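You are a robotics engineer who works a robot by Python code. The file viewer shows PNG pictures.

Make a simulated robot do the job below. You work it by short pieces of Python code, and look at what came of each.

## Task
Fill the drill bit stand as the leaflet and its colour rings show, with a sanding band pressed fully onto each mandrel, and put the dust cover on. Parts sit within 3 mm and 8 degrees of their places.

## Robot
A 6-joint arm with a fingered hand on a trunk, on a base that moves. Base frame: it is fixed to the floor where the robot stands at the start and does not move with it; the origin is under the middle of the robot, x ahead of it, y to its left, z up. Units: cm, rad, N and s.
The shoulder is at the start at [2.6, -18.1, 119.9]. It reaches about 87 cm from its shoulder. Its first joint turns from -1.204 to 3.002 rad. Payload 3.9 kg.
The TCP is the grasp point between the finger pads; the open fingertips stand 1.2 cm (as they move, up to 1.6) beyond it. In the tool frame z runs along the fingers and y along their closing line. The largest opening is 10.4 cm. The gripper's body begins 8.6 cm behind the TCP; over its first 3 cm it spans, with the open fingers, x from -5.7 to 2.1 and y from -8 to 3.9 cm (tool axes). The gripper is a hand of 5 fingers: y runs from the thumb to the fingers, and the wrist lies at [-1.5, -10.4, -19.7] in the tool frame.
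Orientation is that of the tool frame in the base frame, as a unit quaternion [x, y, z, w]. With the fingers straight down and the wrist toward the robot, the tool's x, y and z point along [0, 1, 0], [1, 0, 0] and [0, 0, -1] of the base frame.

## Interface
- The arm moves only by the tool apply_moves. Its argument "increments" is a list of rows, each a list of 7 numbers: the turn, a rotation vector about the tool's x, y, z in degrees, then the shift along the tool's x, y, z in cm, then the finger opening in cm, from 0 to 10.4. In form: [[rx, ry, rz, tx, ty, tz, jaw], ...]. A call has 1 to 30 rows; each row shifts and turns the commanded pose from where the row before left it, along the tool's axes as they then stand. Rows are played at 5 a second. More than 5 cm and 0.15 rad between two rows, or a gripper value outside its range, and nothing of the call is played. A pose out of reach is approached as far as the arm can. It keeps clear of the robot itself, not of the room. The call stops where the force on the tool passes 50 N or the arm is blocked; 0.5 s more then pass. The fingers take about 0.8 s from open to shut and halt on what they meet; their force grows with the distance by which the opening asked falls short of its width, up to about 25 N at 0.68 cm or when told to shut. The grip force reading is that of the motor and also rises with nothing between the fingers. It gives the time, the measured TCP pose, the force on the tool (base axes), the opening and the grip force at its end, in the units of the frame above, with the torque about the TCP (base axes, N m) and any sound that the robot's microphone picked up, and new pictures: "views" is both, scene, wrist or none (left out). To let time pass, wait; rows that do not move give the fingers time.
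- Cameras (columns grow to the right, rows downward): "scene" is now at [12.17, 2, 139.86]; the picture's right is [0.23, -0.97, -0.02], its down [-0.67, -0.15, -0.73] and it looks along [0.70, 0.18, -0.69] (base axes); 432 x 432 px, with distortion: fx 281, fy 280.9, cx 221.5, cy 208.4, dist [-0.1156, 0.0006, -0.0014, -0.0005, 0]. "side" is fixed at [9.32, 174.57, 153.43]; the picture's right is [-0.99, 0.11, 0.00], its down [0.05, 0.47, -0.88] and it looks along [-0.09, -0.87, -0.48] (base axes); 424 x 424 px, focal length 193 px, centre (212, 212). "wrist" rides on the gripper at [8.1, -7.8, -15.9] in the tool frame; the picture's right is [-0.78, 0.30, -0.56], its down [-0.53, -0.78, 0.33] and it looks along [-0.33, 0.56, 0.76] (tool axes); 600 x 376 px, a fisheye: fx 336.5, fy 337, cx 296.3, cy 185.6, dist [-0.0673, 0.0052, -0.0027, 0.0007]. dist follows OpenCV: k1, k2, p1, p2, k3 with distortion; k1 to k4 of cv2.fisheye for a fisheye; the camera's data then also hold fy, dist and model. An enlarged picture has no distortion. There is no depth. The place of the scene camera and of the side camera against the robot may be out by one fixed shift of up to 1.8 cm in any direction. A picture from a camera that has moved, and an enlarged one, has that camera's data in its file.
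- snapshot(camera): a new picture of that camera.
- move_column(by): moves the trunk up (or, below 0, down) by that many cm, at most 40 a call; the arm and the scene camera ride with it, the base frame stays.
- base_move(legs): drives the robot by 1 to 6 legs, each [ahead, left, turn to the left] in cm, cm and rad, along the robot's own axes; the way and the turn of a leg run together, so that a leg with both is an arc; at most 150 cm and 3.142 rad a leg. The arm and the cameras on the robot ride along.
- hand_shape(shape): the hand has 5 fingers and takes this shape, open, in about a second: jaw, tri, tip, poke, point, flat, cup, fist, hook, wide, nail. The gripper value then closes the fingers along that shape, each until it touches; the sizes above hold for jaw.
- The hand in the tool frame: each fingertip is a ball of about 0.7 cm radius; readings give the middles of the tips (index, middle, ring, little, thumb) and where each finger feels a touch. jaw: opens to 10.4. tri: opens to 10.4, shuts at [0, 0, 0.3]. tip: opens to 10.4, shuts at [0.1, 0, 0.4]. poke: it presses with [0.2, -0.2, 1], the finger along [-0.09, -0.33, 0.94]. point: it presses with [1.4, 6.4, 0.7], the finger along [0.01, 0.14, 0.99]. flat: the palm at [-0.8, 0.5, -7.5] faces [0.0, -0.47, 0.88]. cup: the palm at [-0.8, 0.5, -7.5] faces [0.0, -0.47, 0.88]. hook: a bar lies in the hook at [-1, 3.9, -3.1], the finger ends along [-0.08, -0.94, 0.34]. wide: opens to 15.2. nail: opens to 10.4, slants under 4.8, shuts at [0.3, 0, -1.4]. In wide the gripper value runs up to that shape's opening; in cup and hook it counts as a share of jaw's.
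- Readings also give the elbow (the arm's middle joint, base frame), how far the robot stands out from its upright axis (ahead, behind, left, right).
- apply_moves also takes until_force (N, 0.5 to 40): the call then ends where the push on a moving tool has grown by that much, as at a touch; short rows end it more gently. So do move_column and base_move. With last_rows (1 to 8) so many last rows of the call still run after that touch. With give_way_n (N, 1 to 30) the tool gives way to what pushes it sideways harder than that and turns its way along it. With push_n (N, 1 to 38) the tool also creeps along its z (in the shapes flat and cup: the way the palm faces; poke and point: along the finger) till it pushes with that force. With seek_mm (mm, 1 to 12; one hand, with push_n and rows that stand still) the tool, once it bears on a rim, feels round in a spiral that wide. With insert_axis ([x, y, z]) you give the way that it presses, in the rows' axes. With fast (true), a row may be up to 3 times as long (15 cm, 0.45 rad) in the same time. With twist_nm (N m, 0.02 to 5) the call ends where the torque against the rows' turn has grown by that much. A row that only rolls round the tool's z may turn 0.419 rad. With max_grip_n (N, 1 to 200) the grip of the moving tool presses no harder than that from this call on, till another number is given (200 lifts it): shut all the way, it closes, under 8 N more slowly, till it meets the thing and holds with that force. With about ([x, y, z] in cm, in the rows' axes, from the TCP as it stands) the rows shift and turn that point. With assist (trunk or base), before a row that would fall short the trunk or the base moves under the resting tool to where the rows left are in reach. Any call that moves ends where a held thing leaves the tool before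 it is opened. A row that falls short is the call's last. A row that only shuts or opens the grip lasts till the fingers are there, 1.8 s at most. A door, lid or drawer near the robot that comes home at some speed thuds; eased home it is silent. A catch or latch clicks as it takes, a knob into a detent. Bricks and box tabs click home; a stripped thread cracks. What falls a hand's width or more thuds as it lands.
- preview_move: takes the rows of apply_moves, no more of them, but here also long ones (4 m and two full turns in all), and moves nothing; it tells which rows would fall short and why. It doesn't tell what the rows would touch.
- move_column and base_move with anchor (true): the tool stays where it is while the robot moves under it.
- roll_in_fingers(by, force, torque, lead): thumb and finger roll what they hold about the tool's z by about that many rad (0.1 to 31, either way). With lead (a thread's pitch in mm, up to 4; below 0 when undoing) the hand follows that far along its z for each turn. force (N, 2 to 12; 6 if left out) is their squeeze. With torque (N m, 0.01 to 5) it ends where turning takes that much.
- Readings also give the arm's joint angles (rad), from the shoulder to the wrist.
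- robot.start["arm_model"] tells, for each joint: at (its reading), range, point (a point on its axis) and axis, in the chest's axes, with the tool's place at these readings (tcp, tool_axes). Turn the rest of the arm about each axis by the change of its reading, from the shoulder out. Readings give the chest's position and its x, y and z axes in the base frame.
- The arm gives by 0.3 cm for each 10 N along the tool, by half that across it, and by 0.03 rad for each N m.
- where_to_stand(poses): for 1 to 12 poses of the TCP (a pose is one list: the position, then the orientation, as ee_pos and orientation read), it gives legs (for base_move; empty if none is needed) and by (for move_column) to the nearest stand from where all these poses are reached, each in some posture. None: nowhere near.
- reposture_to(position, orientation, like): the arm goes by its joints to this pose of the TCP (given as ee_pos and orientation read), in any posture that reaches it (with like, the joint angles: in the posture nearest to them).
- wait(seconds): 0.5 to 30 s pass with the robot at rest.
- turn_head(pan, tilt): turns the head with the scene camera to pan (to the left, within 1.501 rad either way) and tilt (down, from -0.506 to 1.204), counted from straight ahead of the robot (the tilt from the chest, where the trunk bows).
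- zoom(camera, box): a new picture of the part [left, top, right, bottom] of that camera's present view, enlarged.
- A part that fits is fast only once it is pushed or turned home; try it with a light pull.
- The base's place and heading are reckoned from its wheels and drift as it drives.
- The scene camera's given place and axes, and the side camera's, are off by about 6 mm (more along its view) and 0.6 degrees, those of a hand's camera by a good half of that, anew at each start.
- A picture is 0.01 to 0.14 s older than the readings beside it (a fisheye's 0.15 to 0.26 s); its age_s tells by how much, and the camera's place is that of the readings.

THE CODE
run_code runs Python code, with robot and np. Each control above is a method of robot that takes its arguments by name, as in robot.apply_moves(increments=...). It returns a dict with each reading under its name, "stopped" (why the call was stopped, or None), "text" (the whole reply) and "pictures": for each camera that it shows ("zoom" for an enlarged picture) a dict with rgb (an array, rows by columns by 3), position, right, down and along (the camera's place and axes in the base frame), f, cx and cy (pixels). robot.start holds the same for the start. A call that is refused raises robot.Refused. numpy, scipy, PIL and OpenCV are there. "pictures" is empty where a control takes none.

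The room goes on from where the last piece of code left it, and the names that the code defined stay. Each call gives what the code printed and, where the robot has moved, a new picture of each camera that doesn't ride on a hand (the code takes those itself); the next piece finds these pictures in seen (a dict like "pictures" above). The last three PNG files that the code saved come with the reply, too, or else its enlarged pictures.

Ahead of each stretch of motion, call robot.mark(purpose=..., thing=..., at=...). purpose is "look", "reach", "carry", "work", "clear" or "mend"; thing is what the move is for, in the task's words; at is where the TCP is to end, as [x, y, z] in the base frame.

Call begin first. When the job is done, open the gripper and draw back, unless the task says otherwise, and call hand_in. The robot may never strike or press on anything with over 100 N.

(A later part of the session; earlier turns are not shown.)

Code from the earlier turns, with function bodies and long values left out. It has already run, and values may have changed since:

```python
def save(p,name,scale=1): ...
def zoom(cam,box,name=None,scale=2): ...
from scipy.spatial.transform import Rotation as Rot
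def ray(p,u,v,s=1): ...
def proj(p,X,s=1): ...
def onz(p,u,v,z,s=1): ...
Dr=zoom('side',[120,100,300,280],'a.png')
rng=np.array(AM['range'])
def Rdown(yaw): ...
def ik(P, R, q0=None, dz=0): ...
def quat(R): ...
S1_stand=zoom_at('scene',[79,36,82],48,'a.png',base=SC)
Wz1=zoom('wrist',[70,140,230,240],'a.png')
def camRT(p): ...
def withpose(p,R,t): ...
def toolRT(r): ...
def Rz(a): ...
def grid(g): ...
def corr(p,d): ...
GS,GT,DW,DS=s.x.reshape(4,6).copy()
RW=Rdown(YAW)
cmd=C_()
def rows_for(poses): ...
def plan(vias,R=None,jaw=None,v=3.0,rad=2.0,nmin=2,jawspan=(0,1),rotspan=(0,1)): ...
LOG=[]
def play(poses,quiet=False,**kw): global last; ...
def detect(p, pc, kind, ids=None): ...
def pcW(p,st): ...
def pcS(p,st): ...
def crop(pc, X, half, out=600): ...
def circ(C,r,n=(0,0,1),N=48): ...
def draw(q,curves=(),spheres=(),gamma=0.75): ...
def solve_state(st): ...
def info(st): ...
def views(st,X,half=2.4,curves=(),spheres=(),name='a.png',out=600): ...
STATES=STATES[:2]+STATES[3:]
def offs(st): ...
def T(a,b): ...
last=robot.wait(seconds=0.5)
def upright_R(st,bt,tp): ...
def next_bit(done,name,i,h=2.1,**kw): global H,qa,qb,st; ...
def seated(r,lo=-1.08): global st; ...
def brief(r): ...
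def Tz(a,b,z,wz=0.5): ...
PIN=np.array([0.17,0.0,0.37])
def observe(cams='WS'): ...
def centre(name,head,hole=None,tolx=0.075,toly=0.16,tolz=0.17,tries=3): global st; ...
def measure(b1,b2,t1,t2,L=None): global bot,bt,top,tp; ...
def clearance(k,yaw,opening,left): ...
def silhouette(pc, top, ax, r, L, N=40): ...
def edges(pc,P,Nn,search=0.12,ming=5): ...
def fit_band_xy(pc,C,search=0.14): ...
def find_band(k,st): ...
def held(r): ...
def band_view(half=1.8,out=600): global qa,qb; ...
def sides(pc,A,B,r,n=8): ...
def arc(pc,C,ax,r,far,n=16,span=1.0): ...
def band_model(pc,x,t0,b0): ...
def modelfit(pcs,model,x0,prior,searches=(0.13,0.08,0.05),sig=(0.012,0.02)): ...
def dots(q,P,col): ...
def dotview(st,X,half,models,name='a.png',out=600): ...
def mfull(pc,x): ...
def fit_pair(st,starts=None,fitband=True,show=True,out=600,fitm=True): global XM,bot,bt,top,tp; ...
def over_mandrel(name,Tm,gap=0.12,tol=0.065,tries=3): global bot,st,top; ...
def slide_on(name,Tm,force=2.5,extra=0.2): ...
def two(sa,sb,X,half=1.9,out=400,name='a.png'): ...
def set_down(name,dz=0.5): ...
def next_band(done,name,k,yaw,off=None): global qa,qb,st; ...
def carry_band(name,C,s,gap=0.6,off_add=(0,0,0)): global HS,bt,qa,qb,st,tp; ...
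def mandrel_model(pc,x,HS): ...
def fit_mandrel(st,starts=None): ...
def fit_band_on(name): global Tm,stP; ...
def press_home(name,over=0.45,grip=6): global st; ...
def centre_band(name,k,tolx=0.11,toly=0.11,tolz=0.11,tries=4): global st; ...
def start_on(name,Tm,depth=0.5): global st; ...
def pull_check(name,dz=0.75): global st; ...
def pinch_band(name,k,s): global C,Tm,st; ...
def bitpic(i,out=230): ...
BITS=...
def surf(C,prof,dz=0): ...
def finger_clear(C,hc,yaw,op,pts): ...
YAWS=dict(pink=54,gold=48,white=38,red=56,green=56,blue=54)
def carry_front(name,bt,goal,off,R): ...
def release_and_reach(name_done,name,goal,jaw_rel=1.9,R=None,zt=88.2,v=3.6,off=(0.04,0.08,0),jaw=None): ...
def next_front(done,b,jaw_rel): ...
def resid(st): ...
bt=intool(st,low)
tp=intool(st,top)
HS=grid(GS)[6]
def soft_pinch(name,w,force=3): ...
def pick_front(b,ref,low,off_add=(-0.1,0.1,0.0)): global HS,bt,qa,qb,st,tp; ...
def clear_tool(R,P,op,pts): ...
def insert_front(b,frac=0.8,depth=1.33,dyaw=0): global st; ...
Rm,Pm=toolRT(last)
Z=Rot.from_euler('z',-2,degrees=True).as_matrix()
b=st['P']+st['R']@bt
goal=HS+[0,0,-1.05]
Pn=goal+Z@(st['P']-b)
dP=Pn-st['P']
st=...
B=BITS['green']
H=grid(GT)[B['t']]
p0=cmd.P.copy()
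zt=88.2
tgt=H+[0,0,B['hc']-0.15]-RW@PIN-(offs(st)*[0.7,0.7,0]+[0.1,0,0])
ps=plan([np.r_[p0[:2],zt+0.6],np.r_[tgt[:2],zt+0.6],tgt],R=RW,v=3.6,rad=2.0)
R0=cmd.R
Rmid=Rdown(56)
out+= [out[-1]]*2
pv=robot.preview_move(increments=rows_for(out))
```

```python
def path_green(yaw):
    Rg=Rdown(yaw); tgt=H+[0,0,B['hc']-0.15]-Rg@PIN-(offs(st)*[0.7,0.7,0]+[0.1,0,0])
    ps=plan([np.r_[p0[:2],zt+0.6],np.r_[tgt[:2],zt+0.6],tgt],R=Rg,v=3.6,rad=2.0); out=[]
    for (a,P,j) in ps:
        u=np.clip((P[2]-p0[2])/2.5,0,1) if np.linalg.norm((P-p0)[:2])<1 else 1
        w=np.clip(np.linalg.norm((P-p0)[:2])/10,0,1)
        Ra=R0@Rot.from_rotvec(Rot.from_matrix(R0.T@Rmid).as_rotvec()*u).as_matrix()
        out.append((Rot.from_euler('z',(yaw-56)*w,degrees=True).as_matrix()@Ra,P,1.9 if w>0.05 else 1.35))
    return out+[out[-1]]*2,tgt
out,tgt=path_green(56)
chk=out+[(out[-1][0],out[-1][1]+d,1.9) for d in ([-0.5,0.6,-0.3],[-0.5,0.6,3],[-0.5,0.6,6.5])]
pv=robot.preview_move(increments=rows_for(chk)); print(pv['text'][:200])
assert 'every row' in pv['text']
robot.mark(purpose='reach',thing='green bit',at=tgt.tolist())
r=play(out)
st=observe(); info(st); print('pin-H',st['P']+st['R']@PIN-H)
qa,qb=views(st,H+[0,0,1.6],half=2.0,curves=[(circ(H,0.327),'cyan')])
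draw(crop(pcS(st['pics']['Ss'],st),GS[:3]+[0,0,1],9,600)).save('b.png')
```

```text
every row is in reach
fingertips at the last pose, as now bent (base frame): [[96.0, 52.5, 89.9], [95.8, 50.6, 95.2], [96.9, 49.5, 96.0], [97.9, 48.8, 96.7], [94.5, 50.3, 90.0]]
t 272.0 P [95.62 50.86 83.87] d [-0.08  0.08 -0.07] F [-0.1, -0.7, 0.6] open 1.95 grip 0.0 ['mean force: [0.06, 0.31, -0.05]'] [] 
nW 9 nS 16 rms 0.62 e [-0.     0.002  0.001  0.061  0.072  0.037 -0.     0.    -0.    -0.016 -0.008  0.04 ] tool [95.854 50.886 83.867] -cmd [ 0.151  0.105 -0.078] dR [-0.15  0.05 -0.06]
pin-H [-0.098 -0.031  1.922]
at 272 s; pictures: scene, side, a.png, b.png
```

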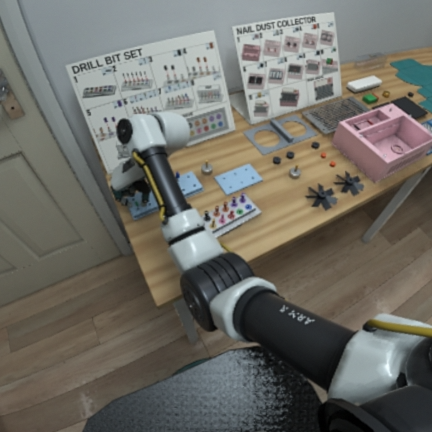

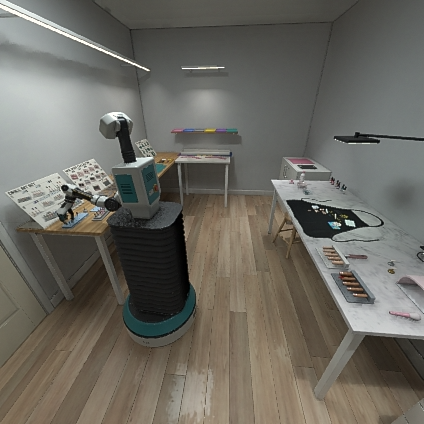

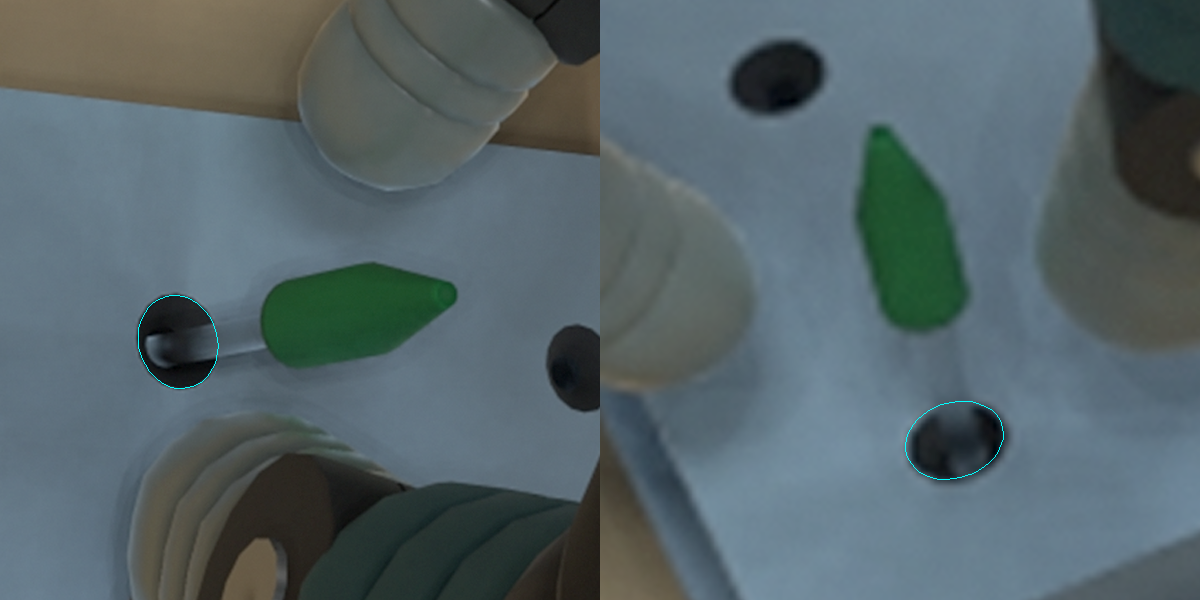

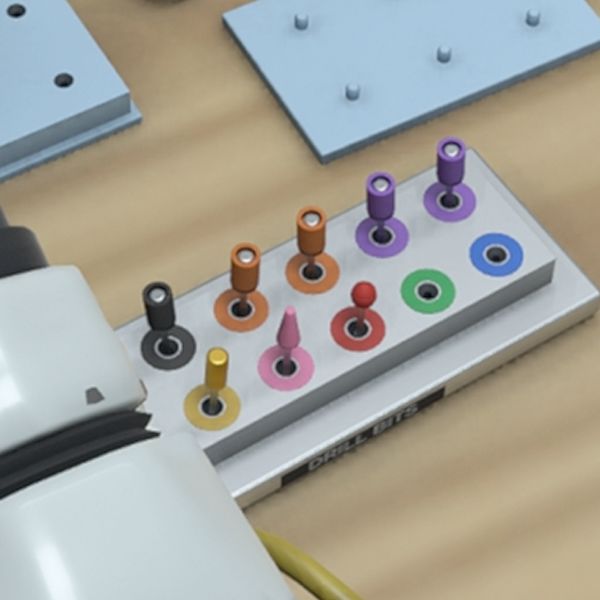

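```python
def carry_front(name,bt,goal,off,R):
    tgt=np.array(goal)-R@bt-off; p0=cmd.P.copy(); z=GS[2]+3.0+0.9+bt[2]
    ps=plan([np.r_[p0[:2],z+0.3],np.r_[tgt[:2],z],tgt],R=R,v=3.0,rad=[2.2,1.8],rotspan=(0.2,0.85)); ps+=[ps[-1]]*2
    pv=robot.preview_move(increments=rows_for(ps))['text']; assert 'every row' in pv,pv
    robot.mark(purpose='carry',thing=name,at=(tgt+[0,0,-1.85]).tolist())
    return play(ps)
print(T((445,294),(279,135))[0]-H,T((380,308),(302,207))[0]-H,T((294,324),(325,298))[0]-H)
top=Tz((445,294),(279,135),H[2]+3.17,wz=0.5)
low=H+[0,0,-1.0]-0.12*np.r_[(top-H)[:2],0]
YAWS['green']=41
pick_front('green',top,low,off_add=(0.0,0.0,0.0))
```

```text
[ 0.004 -0.262  3.187] [-0.014 -0.222  2.475] [-0.05  -0.146  1.55 ]
ref-H [ 0.016 -0.262  3.172] lean [ 0.251 -4.016]
centre 0 [-0.174 -0.062 -0.078]
centre 1 [0.099 0.017 0.005]
centre 2 [-0.003 -0.062 -0.038]
t 276.0 P [95.86 50.76 83.87] d [ 0.11  0.06 -0.14] F [0.1, -0.2, 1.3] open 0.72 grip 2.6 ['mean force: [0.03, -0.08, 0.34]', 'touch: [[0.09, 0.27, 0.45], -, -, -, [0.07, -0.31, 0.18]]'] [] 
t 280.1 P [78.39 32.04 86.61] d [ 0.07  0.04 -0.13] F [-0.7, 0.2, 0.3] open 0.75 grip 3.0 ['mean force: [-0.14, 0.26, -0.02]', 'touch: [[0.0, 0.28, 0.25], -, -, -, [-0.1, -0.36, 0.27]]'] [] 
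nW 9 nS 22 rms 0.32 e [ 0.001  0.001  0.001  0.033 -0.069  0.047  0.     0.     0.    -0.009  0.01   0.024] tool [78.361 32.17  86.645] -cmd [ 0.038  0.174 -0.09 ] dR [ 0.02  0.05 -0.01]
pred bot-hole [-0.21   0.081  0.715]
at 280 s; pictures: scene, side, a.png
```

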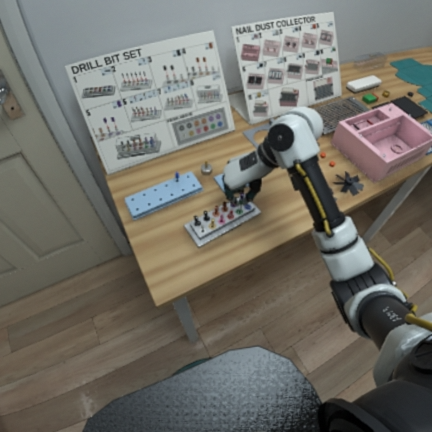

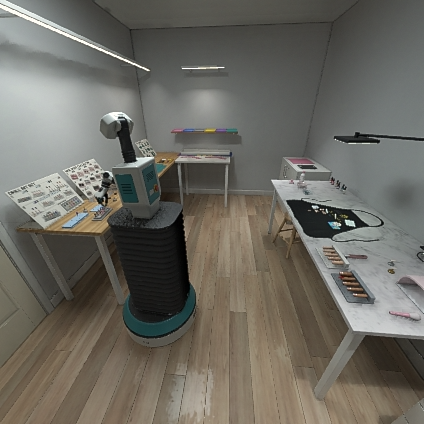

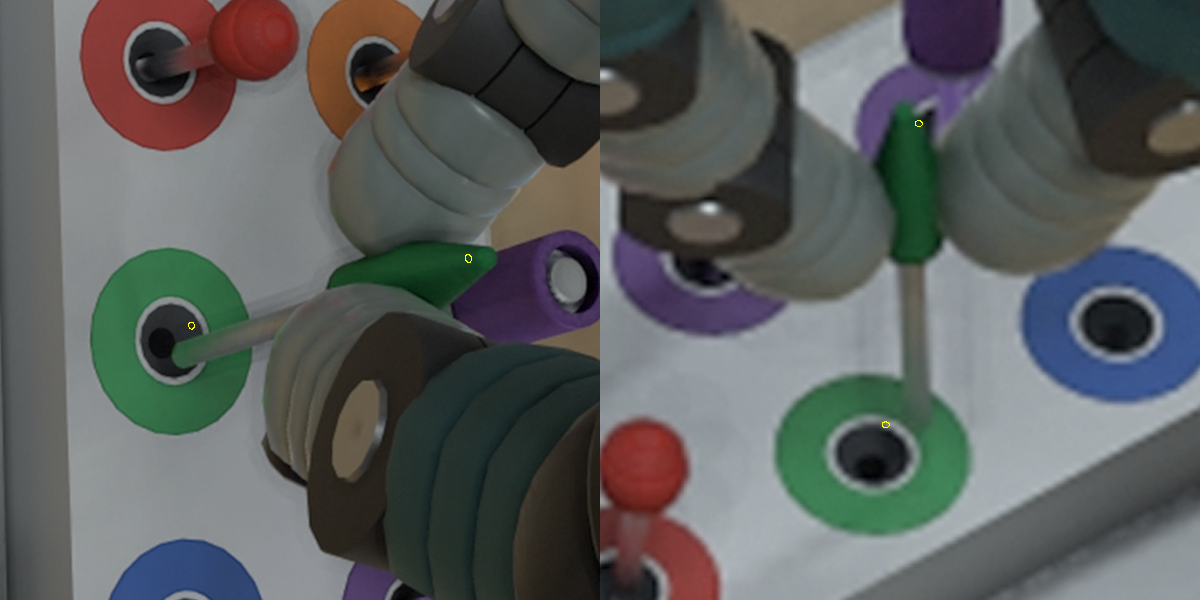

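```python
measure((183,355),(319,423),(487,258),(304,110))
BITS['blue'].update(hc=2.45,w=1.0)
if insert_front('green',frac=0.9): next_front('green','blue',1.3)
```

```text
err 0.011 len 4.18 bot-hole [-0.356 -0.154  0.718] lean [4.65  3.048] bt [ 0.283 -0.162  3.34 ] tp [-0.044  0.056 -0.819]
at the mouth [0.066 0.032 0.119]
t 283.4 P [78.19 31.97 84.73] d [-0.19  0.01 -0.03] F [0.0, -0.3, 0.9] open 0.65 grip 3.0 ['touch: [[-0.03, 0.25, 0.29], -, -, -, [-0.04, -0.32, 0.31]]'] [] 
in place: pred bot-hole [-0.095 -0.037 -1.27 ] lean [0.416 0.137]
t 287.7 P [97.18 37.61 83.95] d [ 0.03  0.04 -0.34] F [0.0, 1.1, -0.1] open 2.38 grip 0.0 ['mean force: [-0.09, 0.19, -0.63]'] [] 
nW 23 nS 15 rms 0.72 e [-0.002  0.     0.001  0.074  0.018  0.009 -0.     0.     0.    -0.022 -0.007  0.025] tool [97.304 37.562 84.051] -cmd [ 0.154 -0.012 -0.244] dR [-0.19  0.2   0.03]
pin-H [ 0.038 -0.09   2.106]
at 288 s; pictures: scene, side, b.png, a.png
```

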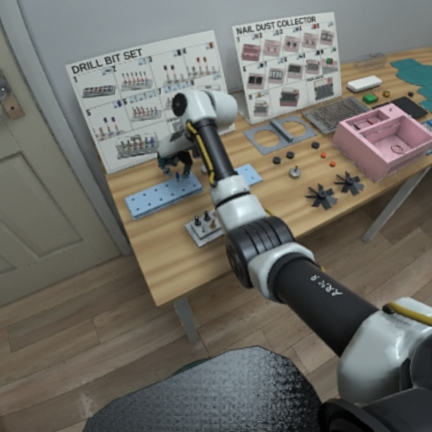

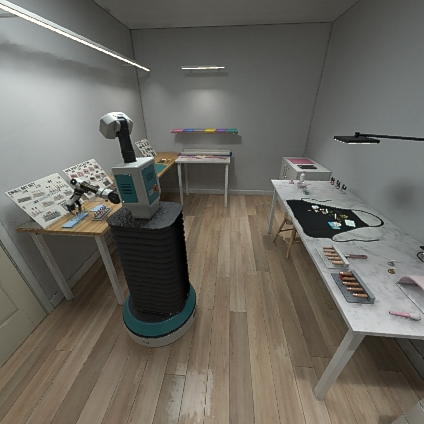

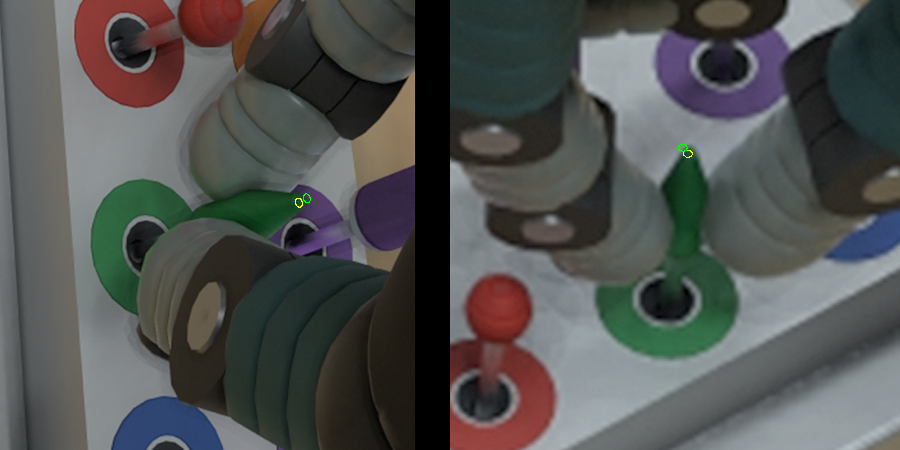

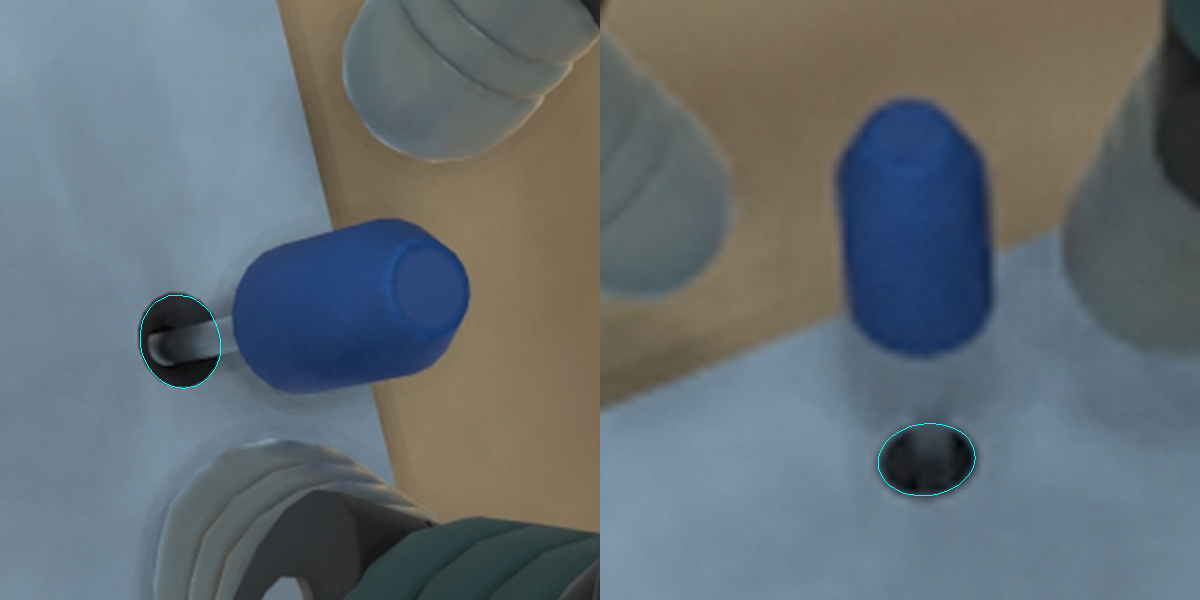

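```python
print(T((430,286),(310,130))[0]-H,T((295,318),(320,300))[0]-H)
top=Tz((430,286),(310,130),H[2]+3.25,wz=0.1)
low=H+[0,0,-1.0]-0.12*np.r_[(top-H)[:2],0]
BITS['blue'].update(hc=2.35); YAWS['blue']=52
pick_front('blue',top,low,off_add=(-0.1,0.1,0.05))
```

```text
[-0.204 -0.17   3.298] [-0.104 -0.093  1.623]
ref-H [-0.183 -0.175  3.273] lean [-2.746 -2.617]
centre 0 [ 0.087 -0.15  -0.094]
centre 1 [-0.082  0.085  0.069]
centre 2 [ 0.064 -0.061  0.06 ]
t 291.7 P [97.04 37.6  84.26] d [-0.04  0.06 -0.07] F [-0.6, 0.0, 0.0] open 1.12 grip 3.0 ['mean force: [0.13, 0.19, -0.04]', 'touch: [[0.04, 0.47, 0.46], -, -, -, [0.06, -0.46, 0.19]]'] [] 
t 295.4 P [78.29 29.44 86.91] d [ 0.02  0.06 -0.09] F [0.0, 0.3, -0.2] open 0.96 grip 3.0 ['mean force: [-0.48, -0.08, 0.28]', 'touch: [[0.1, 0.42, 0.39], -, -, -, [-0.03, -0.51, 0.36]]'] [] 
nW 10 nS 24 rms 0.39 e [ 0.     0.    -0.    -0.012  0.003 -0.007 -0.     0.001 -0.    -0.03  -0.011  0.035] tool [78.315 29.559 86.872] -cmd [ 0.04   0.177 -0.125] dR [-0.19 -0.01 -0.25]
pred bot-hole [-0.001  0.085  0.651]
at 295 s; pictures: scene, side, a.png
```

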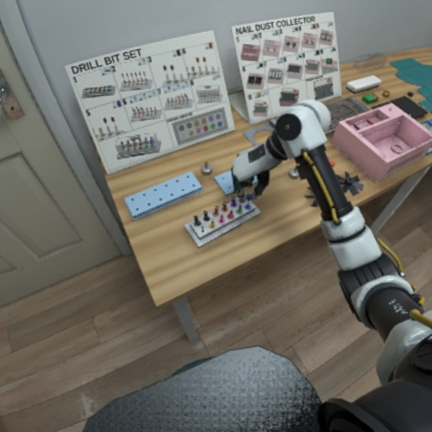

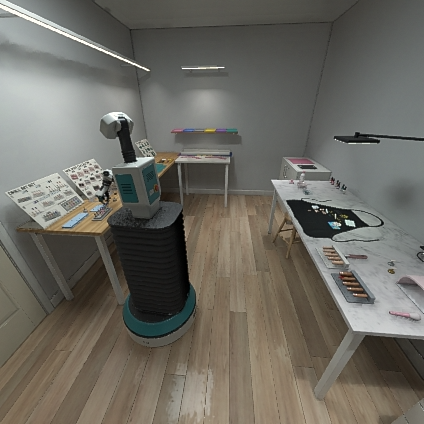

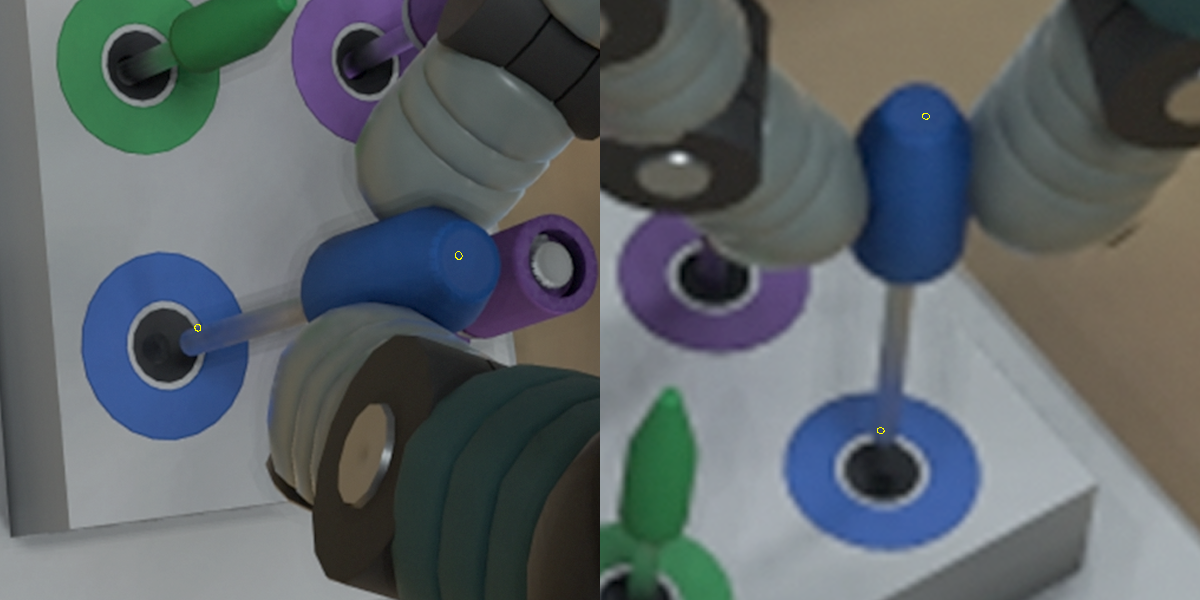

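```python
measure((190,343),(286,436),(467,260),(317,109))
ok=insert_front('blue',frac=0.9); print(ok)
ZC1=pcS(withpose(zoom('scene',[346,36,396,86]),*st['S']),st); save(ZC1,'a.png',2)
ZC2=pcS(withpose(zoom('scene',[300,20,432,152]),*st['S']),st); save(ZC2,'c.png',1.5)
```

```text
err 0.017 len 4.36 bot-hole [-0.018 -0.014  0.502] lean [1.794 0.994] bt [0.191 0.087 3.782] tp [ 0.115 -0.007 -0.578]
at the mouth [0.026 0.002 0.147]
t 297.8 P [78.22 29.33 85.09] d [ 0.05 -0.   -0.11] F [-0.8, -0.2, 0.5] open 0.93 grip 3.0 ['touch: [[0.11, 0.47, 0.34], -, -, -, [0.04, -0.54, 0.34]]'] [] 
in place: pred bot-hole [ 0.14  -0.038 -1.216] lean [0.1   0.132]
True
at 298 s; pictures: scene, side, b.png, a.png, c.png
```

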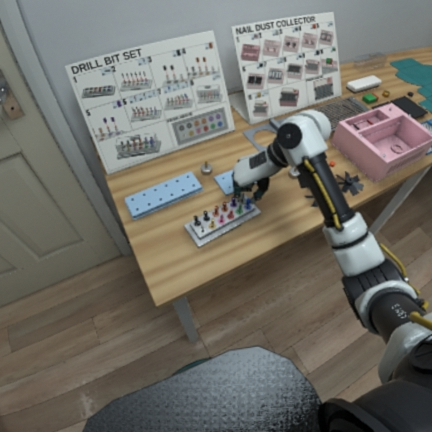

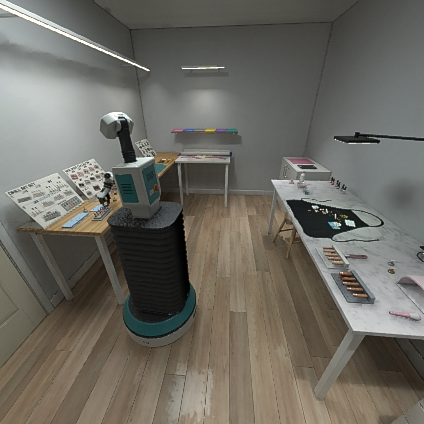

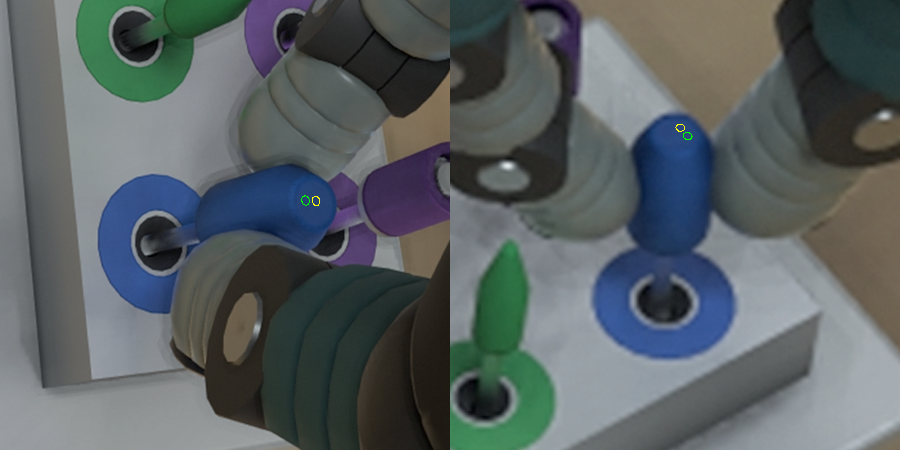

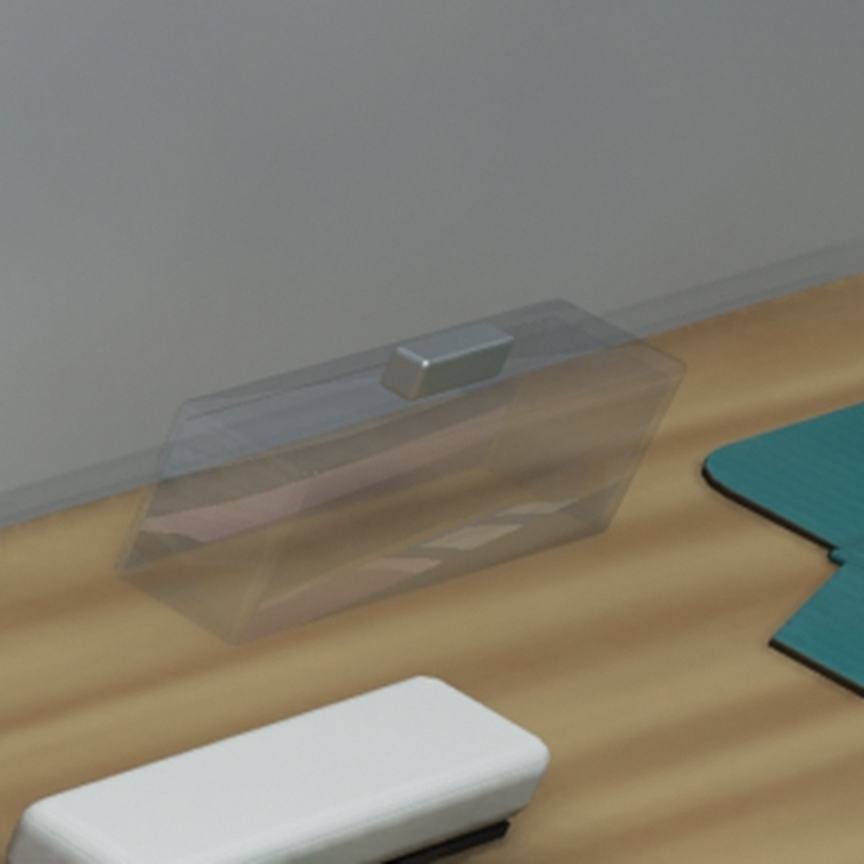

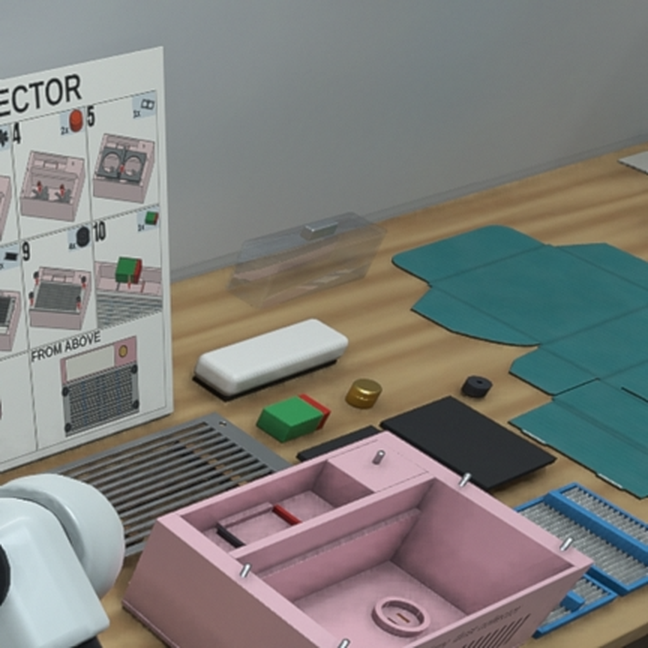

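```python
s0=STATES[0]; pb=pcS(S1_stand,s0); pa=pcW(Wz1,s0)
def instand(X): return Rz(-GS[3])@(X-GS[:3])
for nm,uv in dict(FL=(201,640),BL=(114,514),FR=(697,373)).items(): print('block top',nm,instand(onz(pb,*uv,GS[2],2)))
def along_vertical(p,uv,xy,s=1):
    o,d=ray(p,*uv,s); t=((np.array(xy)-o[:2])@d[:2])/(d[:2]@d[:2]); return o+t*d
FL=onz(pb,201,640,GS[2],2); print('block foot',along_vertical(pb,(205,662),FL[:2],2)-GS[:3])
FR=onz(pb,697,373,GS[2],2); print('block foot',along_vertical(pb,(693,398),FR[:2],2)-GS[:3])
for nm,uv in dict(FL=(191,722),BL=(59,530),FR=(747,408),BR=(603,249)).items(): print('base top',nm,instand(onz(pb,*uv,GS[2]-1.3,2)))
X=onz(pb,191,722,GS[2]-1.3,2); print('base foot',along_vertical(pb,(194,737),X[:2],2)-GS[:3])
ZT=80.2
cb=[onz(ZC1,*uv,ZT,2) for uv in ((118,573),(237,643),(607,530))]; print(np.array(cb),np.linalg.norm(cb[0]-cb[1]),np.linalg.norm(cb[2]-cb[1]))
print(along_vertical(ZC1,(185,402),cb[0][:2],2),along_vertical(ZC1,(687,367),cb[2][:2],2))
cc=(cb[0]+cb[2])/2; print('centre',cc,'a',cc@[.986,-.166,0],'yaw',np.degrees(np.arctan2(*(cb[1]-cb[2])[1::-1]))-90)
print('handle top',along_vertical(ZC1,(455,343),cc[:2],2))
for uv in ((397,347),(424,366),(514,336),(485,322)): print(onz(ZC1,*uv,87.3,2))
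# table edge, the pink box and the leaflet
SCn=pcS(robot.snapshot(camera='scene')['pictures']['scene'],st)
for uv in ((155,305),(250,262),(375,199),(431,168)): X=onz(SCn,*uv,ZT); print('edge',X,X@[.986,-.166,0])
for nm,uv,z in (('box',(379,434),89.5),('box',(592,560),89.5),('leaflet foot',(172,412),ZT),('back edge',(400,215),ZT),('back edge',(640,148),ZT)):
    X=onz(ZC2,*uv,z,1.5); print(nm,X,X@[.986,-.166,0],X@[.166,.986,0])
```

```text
block top FL [-2.357  8.     0.   ]
block top BL [2.217 8.004 0.   ]
block top FR [-2.393 -7.922  0.   ]
block foot [-1.391  8.188 -1.149]
block foot [-3.352 -7.583 -1.189]
base top FL [-3.629  9.117 -1.3  ]
base top BL [ 3.356  9.187 -1.3  ]
base top FR [-3.443 -9.07  -1.3  ]
base top BR [ 3.411 -9.005 -1.3  ]
base foot [-2.511  9.462 -2.126]
[[106.316 -63.377  80.2  ]
 [101.344 -62.437  80.2  ]
 [ 97.871 -78.567  80.2  ]] 5.0595481054142715 16.499823625399905
[106.374 -63.351  85.395] [ 97.928 -78.548  85.2  ]
centre [102.094 -70.972  80.2  ] a 112.4455613642869 yaw -12.15049577205528
handle top [102.207 -70.928  86.496]
[102.392 -67.227  87.3  ]
[101.174 -66.731  87.3  ]
[100.535 -70.765  87.3  ]
[101.615 -70.929  87.3  ]
edge [72.98  60.547 80.2  ] 61.907578107323076
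edge [67.626 38.435 80.2  ] 60.29923366661346
edge [58.764 -1.158 80.2  ] 58.134019487147086
edge [ 52.979 -28.192  80.2  ] 56.91668300003945
box [ 75.528 -32.399  89.5  ] 79.84898419620362 -19.408057985818278
box [ 57.07  -29.573  89.5  ] 61.18011870654938 -19.685186303668036
leaflet foot [ 95.287 -37.48   80.2  ] 100.17466343297576 -21.137444064222507
back edge [103.588 -97.108  80.2  ] 118.25758537639202 -78.55317297839566
back edge [  93.391 -142.875   80.2  ] 115.80088703319194 -125.37224261366298
at 298 s; pictures: none, as the robot has not moved
```

```python
ZT=80.4
cb=[onz(ZC1,*uv,ZT,2) for uv in ((118,573),(237,643),(607,530))]; CC=(cb[0]+cb[2])/2; print(CC)
nT=np.array([0.9755,-0.220,0]); tT=np.array([0.220,0.9755,0])
for yaw in (-12,78,-102):
    R=Rdown(yaw)
    try:
        r=robot.where_to_stand(poses=[list(CC+[0,0,z])+quat(R) for z in (6.2,12)]); print(yaw,r['text'])
    except robot.Refused as ex: print(yaw,'refused',ex)
Dn=zoom('side',[90,160,230,360],'a.png',2)
print(robot.start['pictures']['side']['position'])
for nm,uv in dict(a=(303,372),b=(505,368),c=(400,386),d=(400,330),e=(306,345),f=(500,337)).items():
    print(nm,[onz(Dr,*uv,z,2)[:2].round(1) for z in (95,100)])
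for uv in [(90,420),(150,388),(205,365),(245,346),(275,350),(305,375),(320,400)]:
    print(uv,[(Rz(0.27)@(onz(SCn,*uv,z)-[40.64,68.89,0]))[:2].round(1) for z in (95,100)])
```

```text
[101.919 -70.518  80.4  ]
-12 legs: [[22.5, -90.0, 0.0], [0.0, 0.0, 0.524]]
by: -10.0
78 legs: None
by: None
-102 legs: [[22.5, -90.0, 0.0], [0.0, 0.0, 0.524]]
by: -20.0
[  9.32 174.57 153.43]
a [array([16.3,  1.1]), array([15.7, 16. ])]
b [array([-23.6,   3. ]), array([-20.8,  17.7])]
c [array([-2. , 11.2]), array([-1.1, 25.2])]
d [array([ -4.8, -25.6]), array([-3.6, -8.5])]
e [array([ 16. , -16.6]), array([15.4, -0.2])]
f [array([-26.2, -17.9]), array([-23.2,  -1.4])]
(90, 420) [array([15.9, 12.8]), array([15.5, 10.8])]
(150, 388) [array([17. ,  3.7]), array([16.4,  2.8])]
(205, 365) [array([16.8, -4.4]), array([16.3, -4.4])]
(245, 346) [array([ 16.8, -10.7]), array([ 16.3, -10. ])]
(275, 350) [array([ 14.4, -14.4]), array([ 14.2, -13.2])]
(305, 375) [array([  9.6, -16.6]), array([  9.8, -15.2])]
(320, 400) [array([  5.8, -16.7]), array([  6.5, -15.3])]
at 298 s; pictures: scene, side, a.png
```

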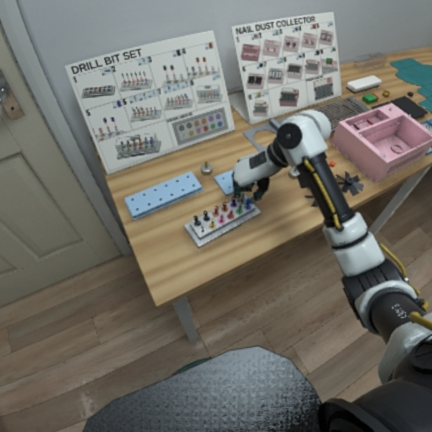

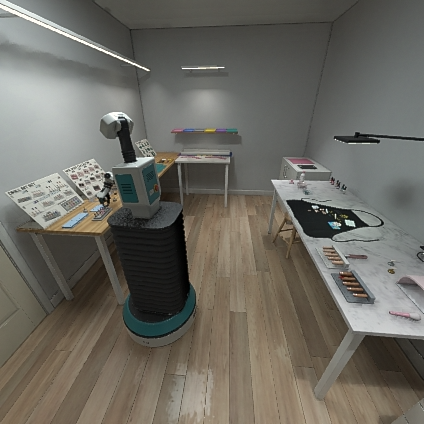

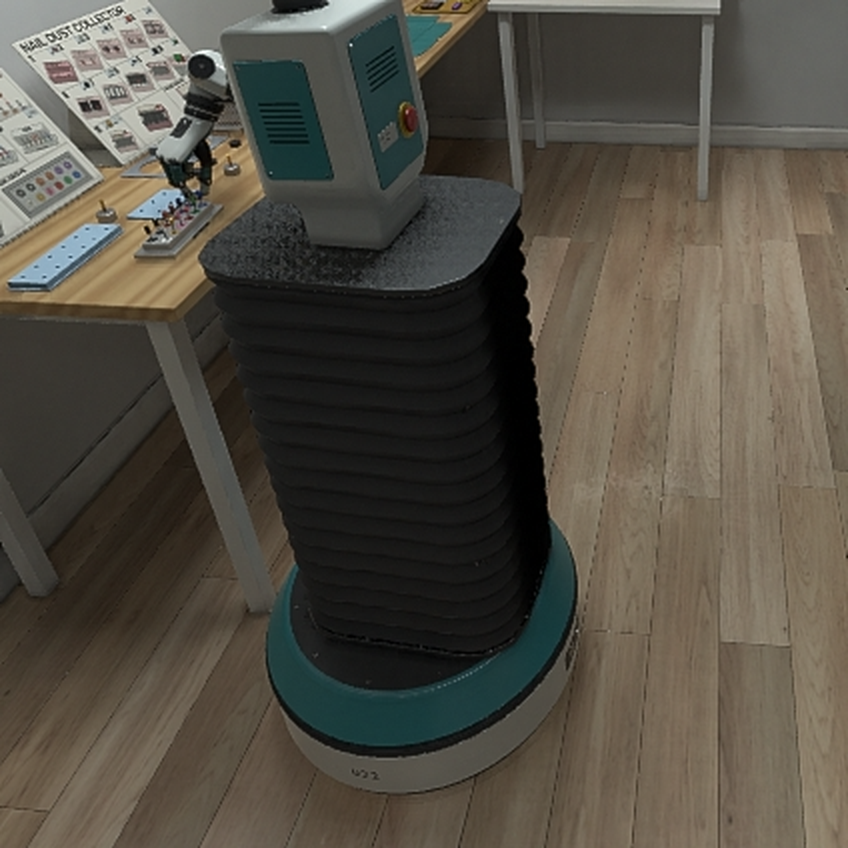

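```python
ZL=pcS(withpose(zoom('scene',[340,160,432,252]),*st['S']),st); save(ZL,'a.png',1.5)
def ab(X): return np.array([X@nT,X@tT]).round(1)
print('leg',ab(onz(SCn,366,241,0)),'left leg',ab(onz(SCn,195,341,0)))
for uv in ((155,305),(250,262),(375,199),(431,168)): print('edge',ab(onz(SCn,*uv,ZT)))
print('cover',ab(CC),'leaflet foot',ab(onz(ZC2,172,412,ZT,1.5)))
def stand_eval(a,b,phi,dz=0):
    hd=np.radians(-12.7+phi); P0=a*nT+b*tT; Rb=Rz(hd)
    for nm,X in (('grasp',CC+[0,0,6.3]),('lift',CC+[0,0,14]),('back',CC-22*nT+[0,0,21])):
        Pr=Rb.T@(X-P0); q,e,el=ik(Pr,Rdown(-12-np.degrees(hd)),q0=np.array([0.5,1.0,0,1.0,0.3,-1.3,0.2]),dz=dz)
        print(phi,nm,Pr.round(0),q.round(2),round(e,2),'elbow',ab(Rb@el+P0),el[2].round(0))
for c in ((31.5,-22,45),(31.5,-22,60),(32.5,-22,70)): stand_eval(*c)
```

```text
leg [ 66.2 -41.2] left leg [63.2 69.5]
edge [57.8 75.1]
edge [57.4 52.4]
edge [57.5 12. ]
edge [ 57.8 -15.5]
cover [114.9 -46.4] leaflet foot [101.  -15.3]
45 grasp [ 42. -76.  87.] [ 0.46  1.05  0.    0.93  0.76 -0.98  0.27] 0.0 elbow [ 73.  -46.8] 106.0
45 lift [ 42. -76.  94.] [ 0.48  1.17  0.    1.06  0.83 -1.13  0.32] 0.0 elbow [ 73.4 -48.9] 109.0
45 back [ 26. -61. 101.] [ 0.21  1.48  0.    1.64  1.12 -1.75  0.8 ] 12.79 elbow [ 72.  -53.9] 118.0
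60 grasp [ 21. -84.  87.] [-1.1   1.76  0.    0.63  2.86 -0.48 -0.24] 1.73 elbow [ 80.1 -39.2] 120.0
60 lift [ 21. -84.  94.] [-1.04  1.8   0.    0.39  2.86 -0.8  -0.27] 3.26 elbow [ 80.5 -38.1] 121.0
60 back [ 10. -65. 101.] [ 2.18  1.45  0.    0.03 -0.19 -1.69 -0.5 ] 16.68 elbow [ 78.  -43.7] 125.0
70 grasp [  5. -86.  87.] [ 0.22  1.38  0.    0.03  1.67 -0.88 -0.43] 2.89 elbow [ 82.4 -33.2] 114.0
70 lift [  5. -86.  94.] [ 0.52  1.5   0.    0.03  1.35 -1.04 -0.39] 3.67 elbow [ 82.8 -33.5] 119.0
70 back [ -2. -65. 101.] [ 1.34  1.75  0.    0.03  0.7  -1.71 -0.57] 16.74 elbow [ 79.4 -41.5] 125.0
at 298 s; pictures: a.png
```

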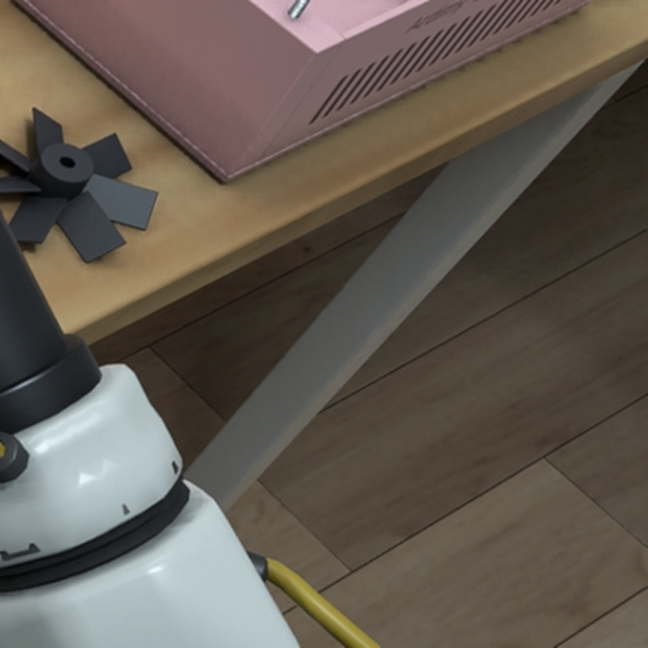

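```python
def trace(a,b,phi,pts,dz=0,q=None):
    hd=np.radians(-12.7+phi); P0=a*nT+b*tT; Rb=Rz(hd)
    q=np.array([0.46,1.05,0,0.93,0.76,-0.98,0.27]) if q is None else q
    for (aa,bb,z,yaw) in pts:
        X=aa*nT+bb*tT+[0,0,z]; Pr=Rb.T@(X-P0)
        q,e,el=ik(Pr,Rdown(yaw-np.degrees(hd)),q0=q,dz=dz)
        print(phi,(aa,bb,z,yaw),Pr.round(0),q.round(2),round(e,2),'elbow',ab(Rb@el+P0),el[2].round(0))
for phi in (38,45):
    trace(31.5,-22,phi,[(114.9,-46.4,86.7,-12),(114.9,-46.4,93,-12),(108,-43,98,-12),(100,-38,100,-10),(92,-30,101,-2),(86,-20,101,10),(82,-8,101,25)])
```

```text
38 (114.9, -46.4, 86.7, -12) [ 51. -71.  87.] [ 0.81  0.82  0.    0.75  0.51 -1.03  0.1 ] 0.0 elbow [ 73.5 -43.1] 106.0
38 (114.9, -46.4, 93, -12) [ 51. -71.  93.] [ 0.84  0.87  0.    0.88  0.52 -1.18  0.13] 0.0 elbow [ 73.9 -44.2] 107.0
38 (108, -43, 98, -12) [ 47. -64.  98.] [ 0.4   1.13  0.    1.5   0.76 -1.33  0.57] 0.0 elbow [ 69.1 -53.7] 108.0
38 (100, -38, 100, -10) [ 44. -55. 100.] [ 0.08  1.43  0.    1.89  0.93 -1.31  0.99] 1.51 elbow [ 67.4 -58.7] 116.0
38 (92, -30, 101, -2) [ 43. -44. 101.] [ 0.11  1.35  0.    2.23  0.85 -1.49  1.1 ] 1.17 elbow [ 67.3 -58.1] 113.0
38 (86, -20, 101, 10) [ 44. -32. 101.] [ 0.44  0.54  0.    2.34  0.42 -2.01  0.56] 0.62 elbow [ 65.7 -40.2] 95.0
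38 (82, -8, 101, 25) [ 48. -20. 101.] [ 0.63 -0.19  0.    2.14 -0.24 -2.01 -0.12] 1.12 elbow [ 56.7 -17.6] 94.0
45 (114.9, -46.4, 86.7, -12) [ 42. -76.  87.] [ 0.46  1.05  0.    0.93  0.77 -0.98  0.27] 0.0 elbow [ 73.  -46.9] 106.0
45 (114.9, -46.4, 93, -12) [ 42. -76.  93.] [ 0.46  1.15  0.    1.04  0.83 -1.1   0.32] 0.0 elbow [ 73.2 -48.8] 109.0
45 (108, -43, 98, -12) [ 39. -69.  98.] [ 0.04  1.5   0.    1.43  1.11 -1.12  0.73] 2.75 elbow [ 71.6 -54.3] 117.0
45 (100, -38, 100, -10) [ 37. -60. 100.] [ 0.12  1.45  0.    1.76  0.99 -1.47  0.94] 5.82 elbow [ 71.7 -54. ] 116.0
45 (92, -30, 101, -2) [ 37. -48. 101.] [ 0.14  1.35  0.    2.19  0.84 -1.71  1.14] 5.3 elbow [ 71.5 -53.3] 113.0
45 (86, -20, 101, 10) [ 40. -37. 101.] [ 0.11  1.24  0.    2.44  0.78 -1.65  1.13] 1.0 elbow [ 70.9 -52.6] 109.0
45 (82, -8, 101, 25) [ 46. -26. 101.] [ 0.49  0.16  0.    2.31  0.11 -2.01  0.19] 2.13 elbow [ 61.6 -25.3] 92.0
at 298 s; pictures: none, as the robot has not moved
```

```python
def trace_r(pts,dz=0,q=None,n=4,verbose=False):
    q=np.array([0.81,0.82,0,0.75,0.51,-1.03,0.1]) if q is None else q; worst=0; mm=9; j1=0; zel=999
    for A,B in zip(pts[:-1],pts[1:]):
        for u in np.linspace(0,1,n+1)[1:]:
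            X=np.array(A)+(np.array(B)-np.array(A))*u
            q,e,el=ik(X[:3],Rdown(X[3]),q0=q,dz=dz); m=np.minimum(q-rng[:,0],rng[:,1]-q); m[2]=9
            worst=max(worst,e); mm=min(mm,m.min()); j1=max(j1,q[1]); zel=min(zel,el[2])
            if verbose: print(X.round(0),q.round(2),round(e,2))
    return round(worst,2),round(mm,2),round(j1,2),round(zel)
for dz in (0,4,8):
    print(dz,'grasp',ik(np.array([51,-71,86.7]),Rdown(-37.3),q0=np.array([0.81,0.82,0,0.75,0.51,-1.03,0.1]),dz=dz)[:2])
    for via,end in (((56,-55,97,-25),(56,-28,99,5)),((54,-55,97,-20),(54,-28,99,8)),((52,-50,98,-10),(52,-28,99,8))):
        print(dz,via,trace_r([(51,-71,86.7,-37.3),(51,-71,93,-37.3),via,end],dz))
```

```text
0 grasp (array([ 0.872,  0.811,  0.   ,  0.67 ,  0.494, -1.003,  0.052]), np.float64(4.8644116276847414e-14))
0 (56, -55, 97, -25) (np.float64(0.0), np.float64(0.16), np.float64(0.86), 96)
0 (54, -55, 97, -20) (np.float64(0.0), np.float64(0.13), np.float64(0.88), 96)
0 (52, -50, 98, -10) (np.float64(0.0), np.float64(0.1), np.float64(0.95), 95)
4 grasp (array([ 0.964,  0.765,  0.   ,  0.434,  0.47 , -0.849, -0.042]), np.float64(6.624457160258979e-14))
4 (56, -55, 97, -25) (np.float64(0.0), np.float64(0.26), np.float64(0.83), 98)
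4 (54, -55, 97, -20) (np.float64(0.0), np.float64(0.23), np.float64(0.85), 98)
4 (52, -50, 98, -10) (np.float64(0.0), np.float64(0.2), np.float64(0.92), 97)
8 grasp (array([ 0.986,  0.733,  0.   ,  0.285,  0.476, -0.696, -0.09 ]), np.float64(0.80274279606843))
8 (56, -55, 97, -25) (np.float64(0.41), np.float64(0.25), np.float64(0.79), 101)
8 (54, -55, 97, -20) (np.float64(0.41), np.float64(0.25), np.float64(0.81), 100)
8 (52, -50, 98, -10) (np.float64(0.41), np.float64(0.25), np.float64(0.87), 100)
at 298 s; pictures: none, as the robot has not moved
```

```python
def robot_pose(r=None):
    x,y,h=(last if r is None else r)['robot x, y, heading']; return np.array([x,y,0.]),h
P0,hd=robot_pose()
tgt=P0+Rz(hd)@np.array([50,-50,99.]); Rn=Rdown(-10+np.degrees(hd)); p0=cmd.P.copy()
robot.mark(purpose='clear',thing='blue bit',at=[p0[0],p0[1],90.0])
r=play([(cmd.R,p0,1.7)],quiet=True)
ps=plan([p0+[0,0,10],tgt],R=Rn,v=4.0,rad=6,rotspan=(0.1,1.0))
pv=robot.preview_move(increments=rows_for(ps))['text']; print(pv[:200]); assert 'every row' in pv
robot.mark(purpose='reach',thing='dust cover',at=tgt.tolist())
r=play(ps)
r=robot.hand_shape(shape='tri'); last=r; cmd.jaw=10.4; print(r['fingertips'],r['joint angles'])
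s=robot.snapshot(camera='scene')['pictures']['scene']; sc=corr(s,DS); u,v=proj(sc,GS[:3]+[0,0,1])[0]
ZF1=zoom('scene',[u-40,v-40,u+40,v+40]); stF={'S':camRT(ZF1),'oS':detect(ZF1,corr(ZF1,DS),'s'),'oW':{},'W':camRT(robot.snapshot(camera='wrist')['pictures']['wrist'])}; solve_state(stF)
ZF1=pcS(ZF1,stF); G=grid(GS)
HT=[2.89]*6+[2.81,2.72,2.70,1.72,2.97,3.1]
qF=crop(ZF1,GS[:3]+[0,0,1],9,1000)
draw(qF,curves=[(circ(G[i]+[0,0,HT[i]],0.3),'lime') for i in range(12)]).save('a.png')
```

```text
every row is in reach
fingertips at the last pose, as now bent (base frame): [[76.9, 6.8, 98.6], [74.8, 6.9, 103.8], [73.9, 5.5, 104.6], [73.2, 4.5, 105.3], [74.1, 8.2, 98.7]]
t 303.9 P [75.42  7.49 98.98] d [-0.07  0.13 -0.02] F [0.1, -0.8, -0.7] open 1.82 grip 0.0 [] [] 
[[0.72, 5.82, 0.3], [-0.87, 5.41, 0.53], [-2.5, -0.7, -5.63], [-3.64, -0.82, -6.14], [0.04, -5.77, 0.19]] [0.403, 1.044, 0.0, 1.812, 0.887, -1.424, 0.367]
at 306 s; pictures: scene, side, a.png
```

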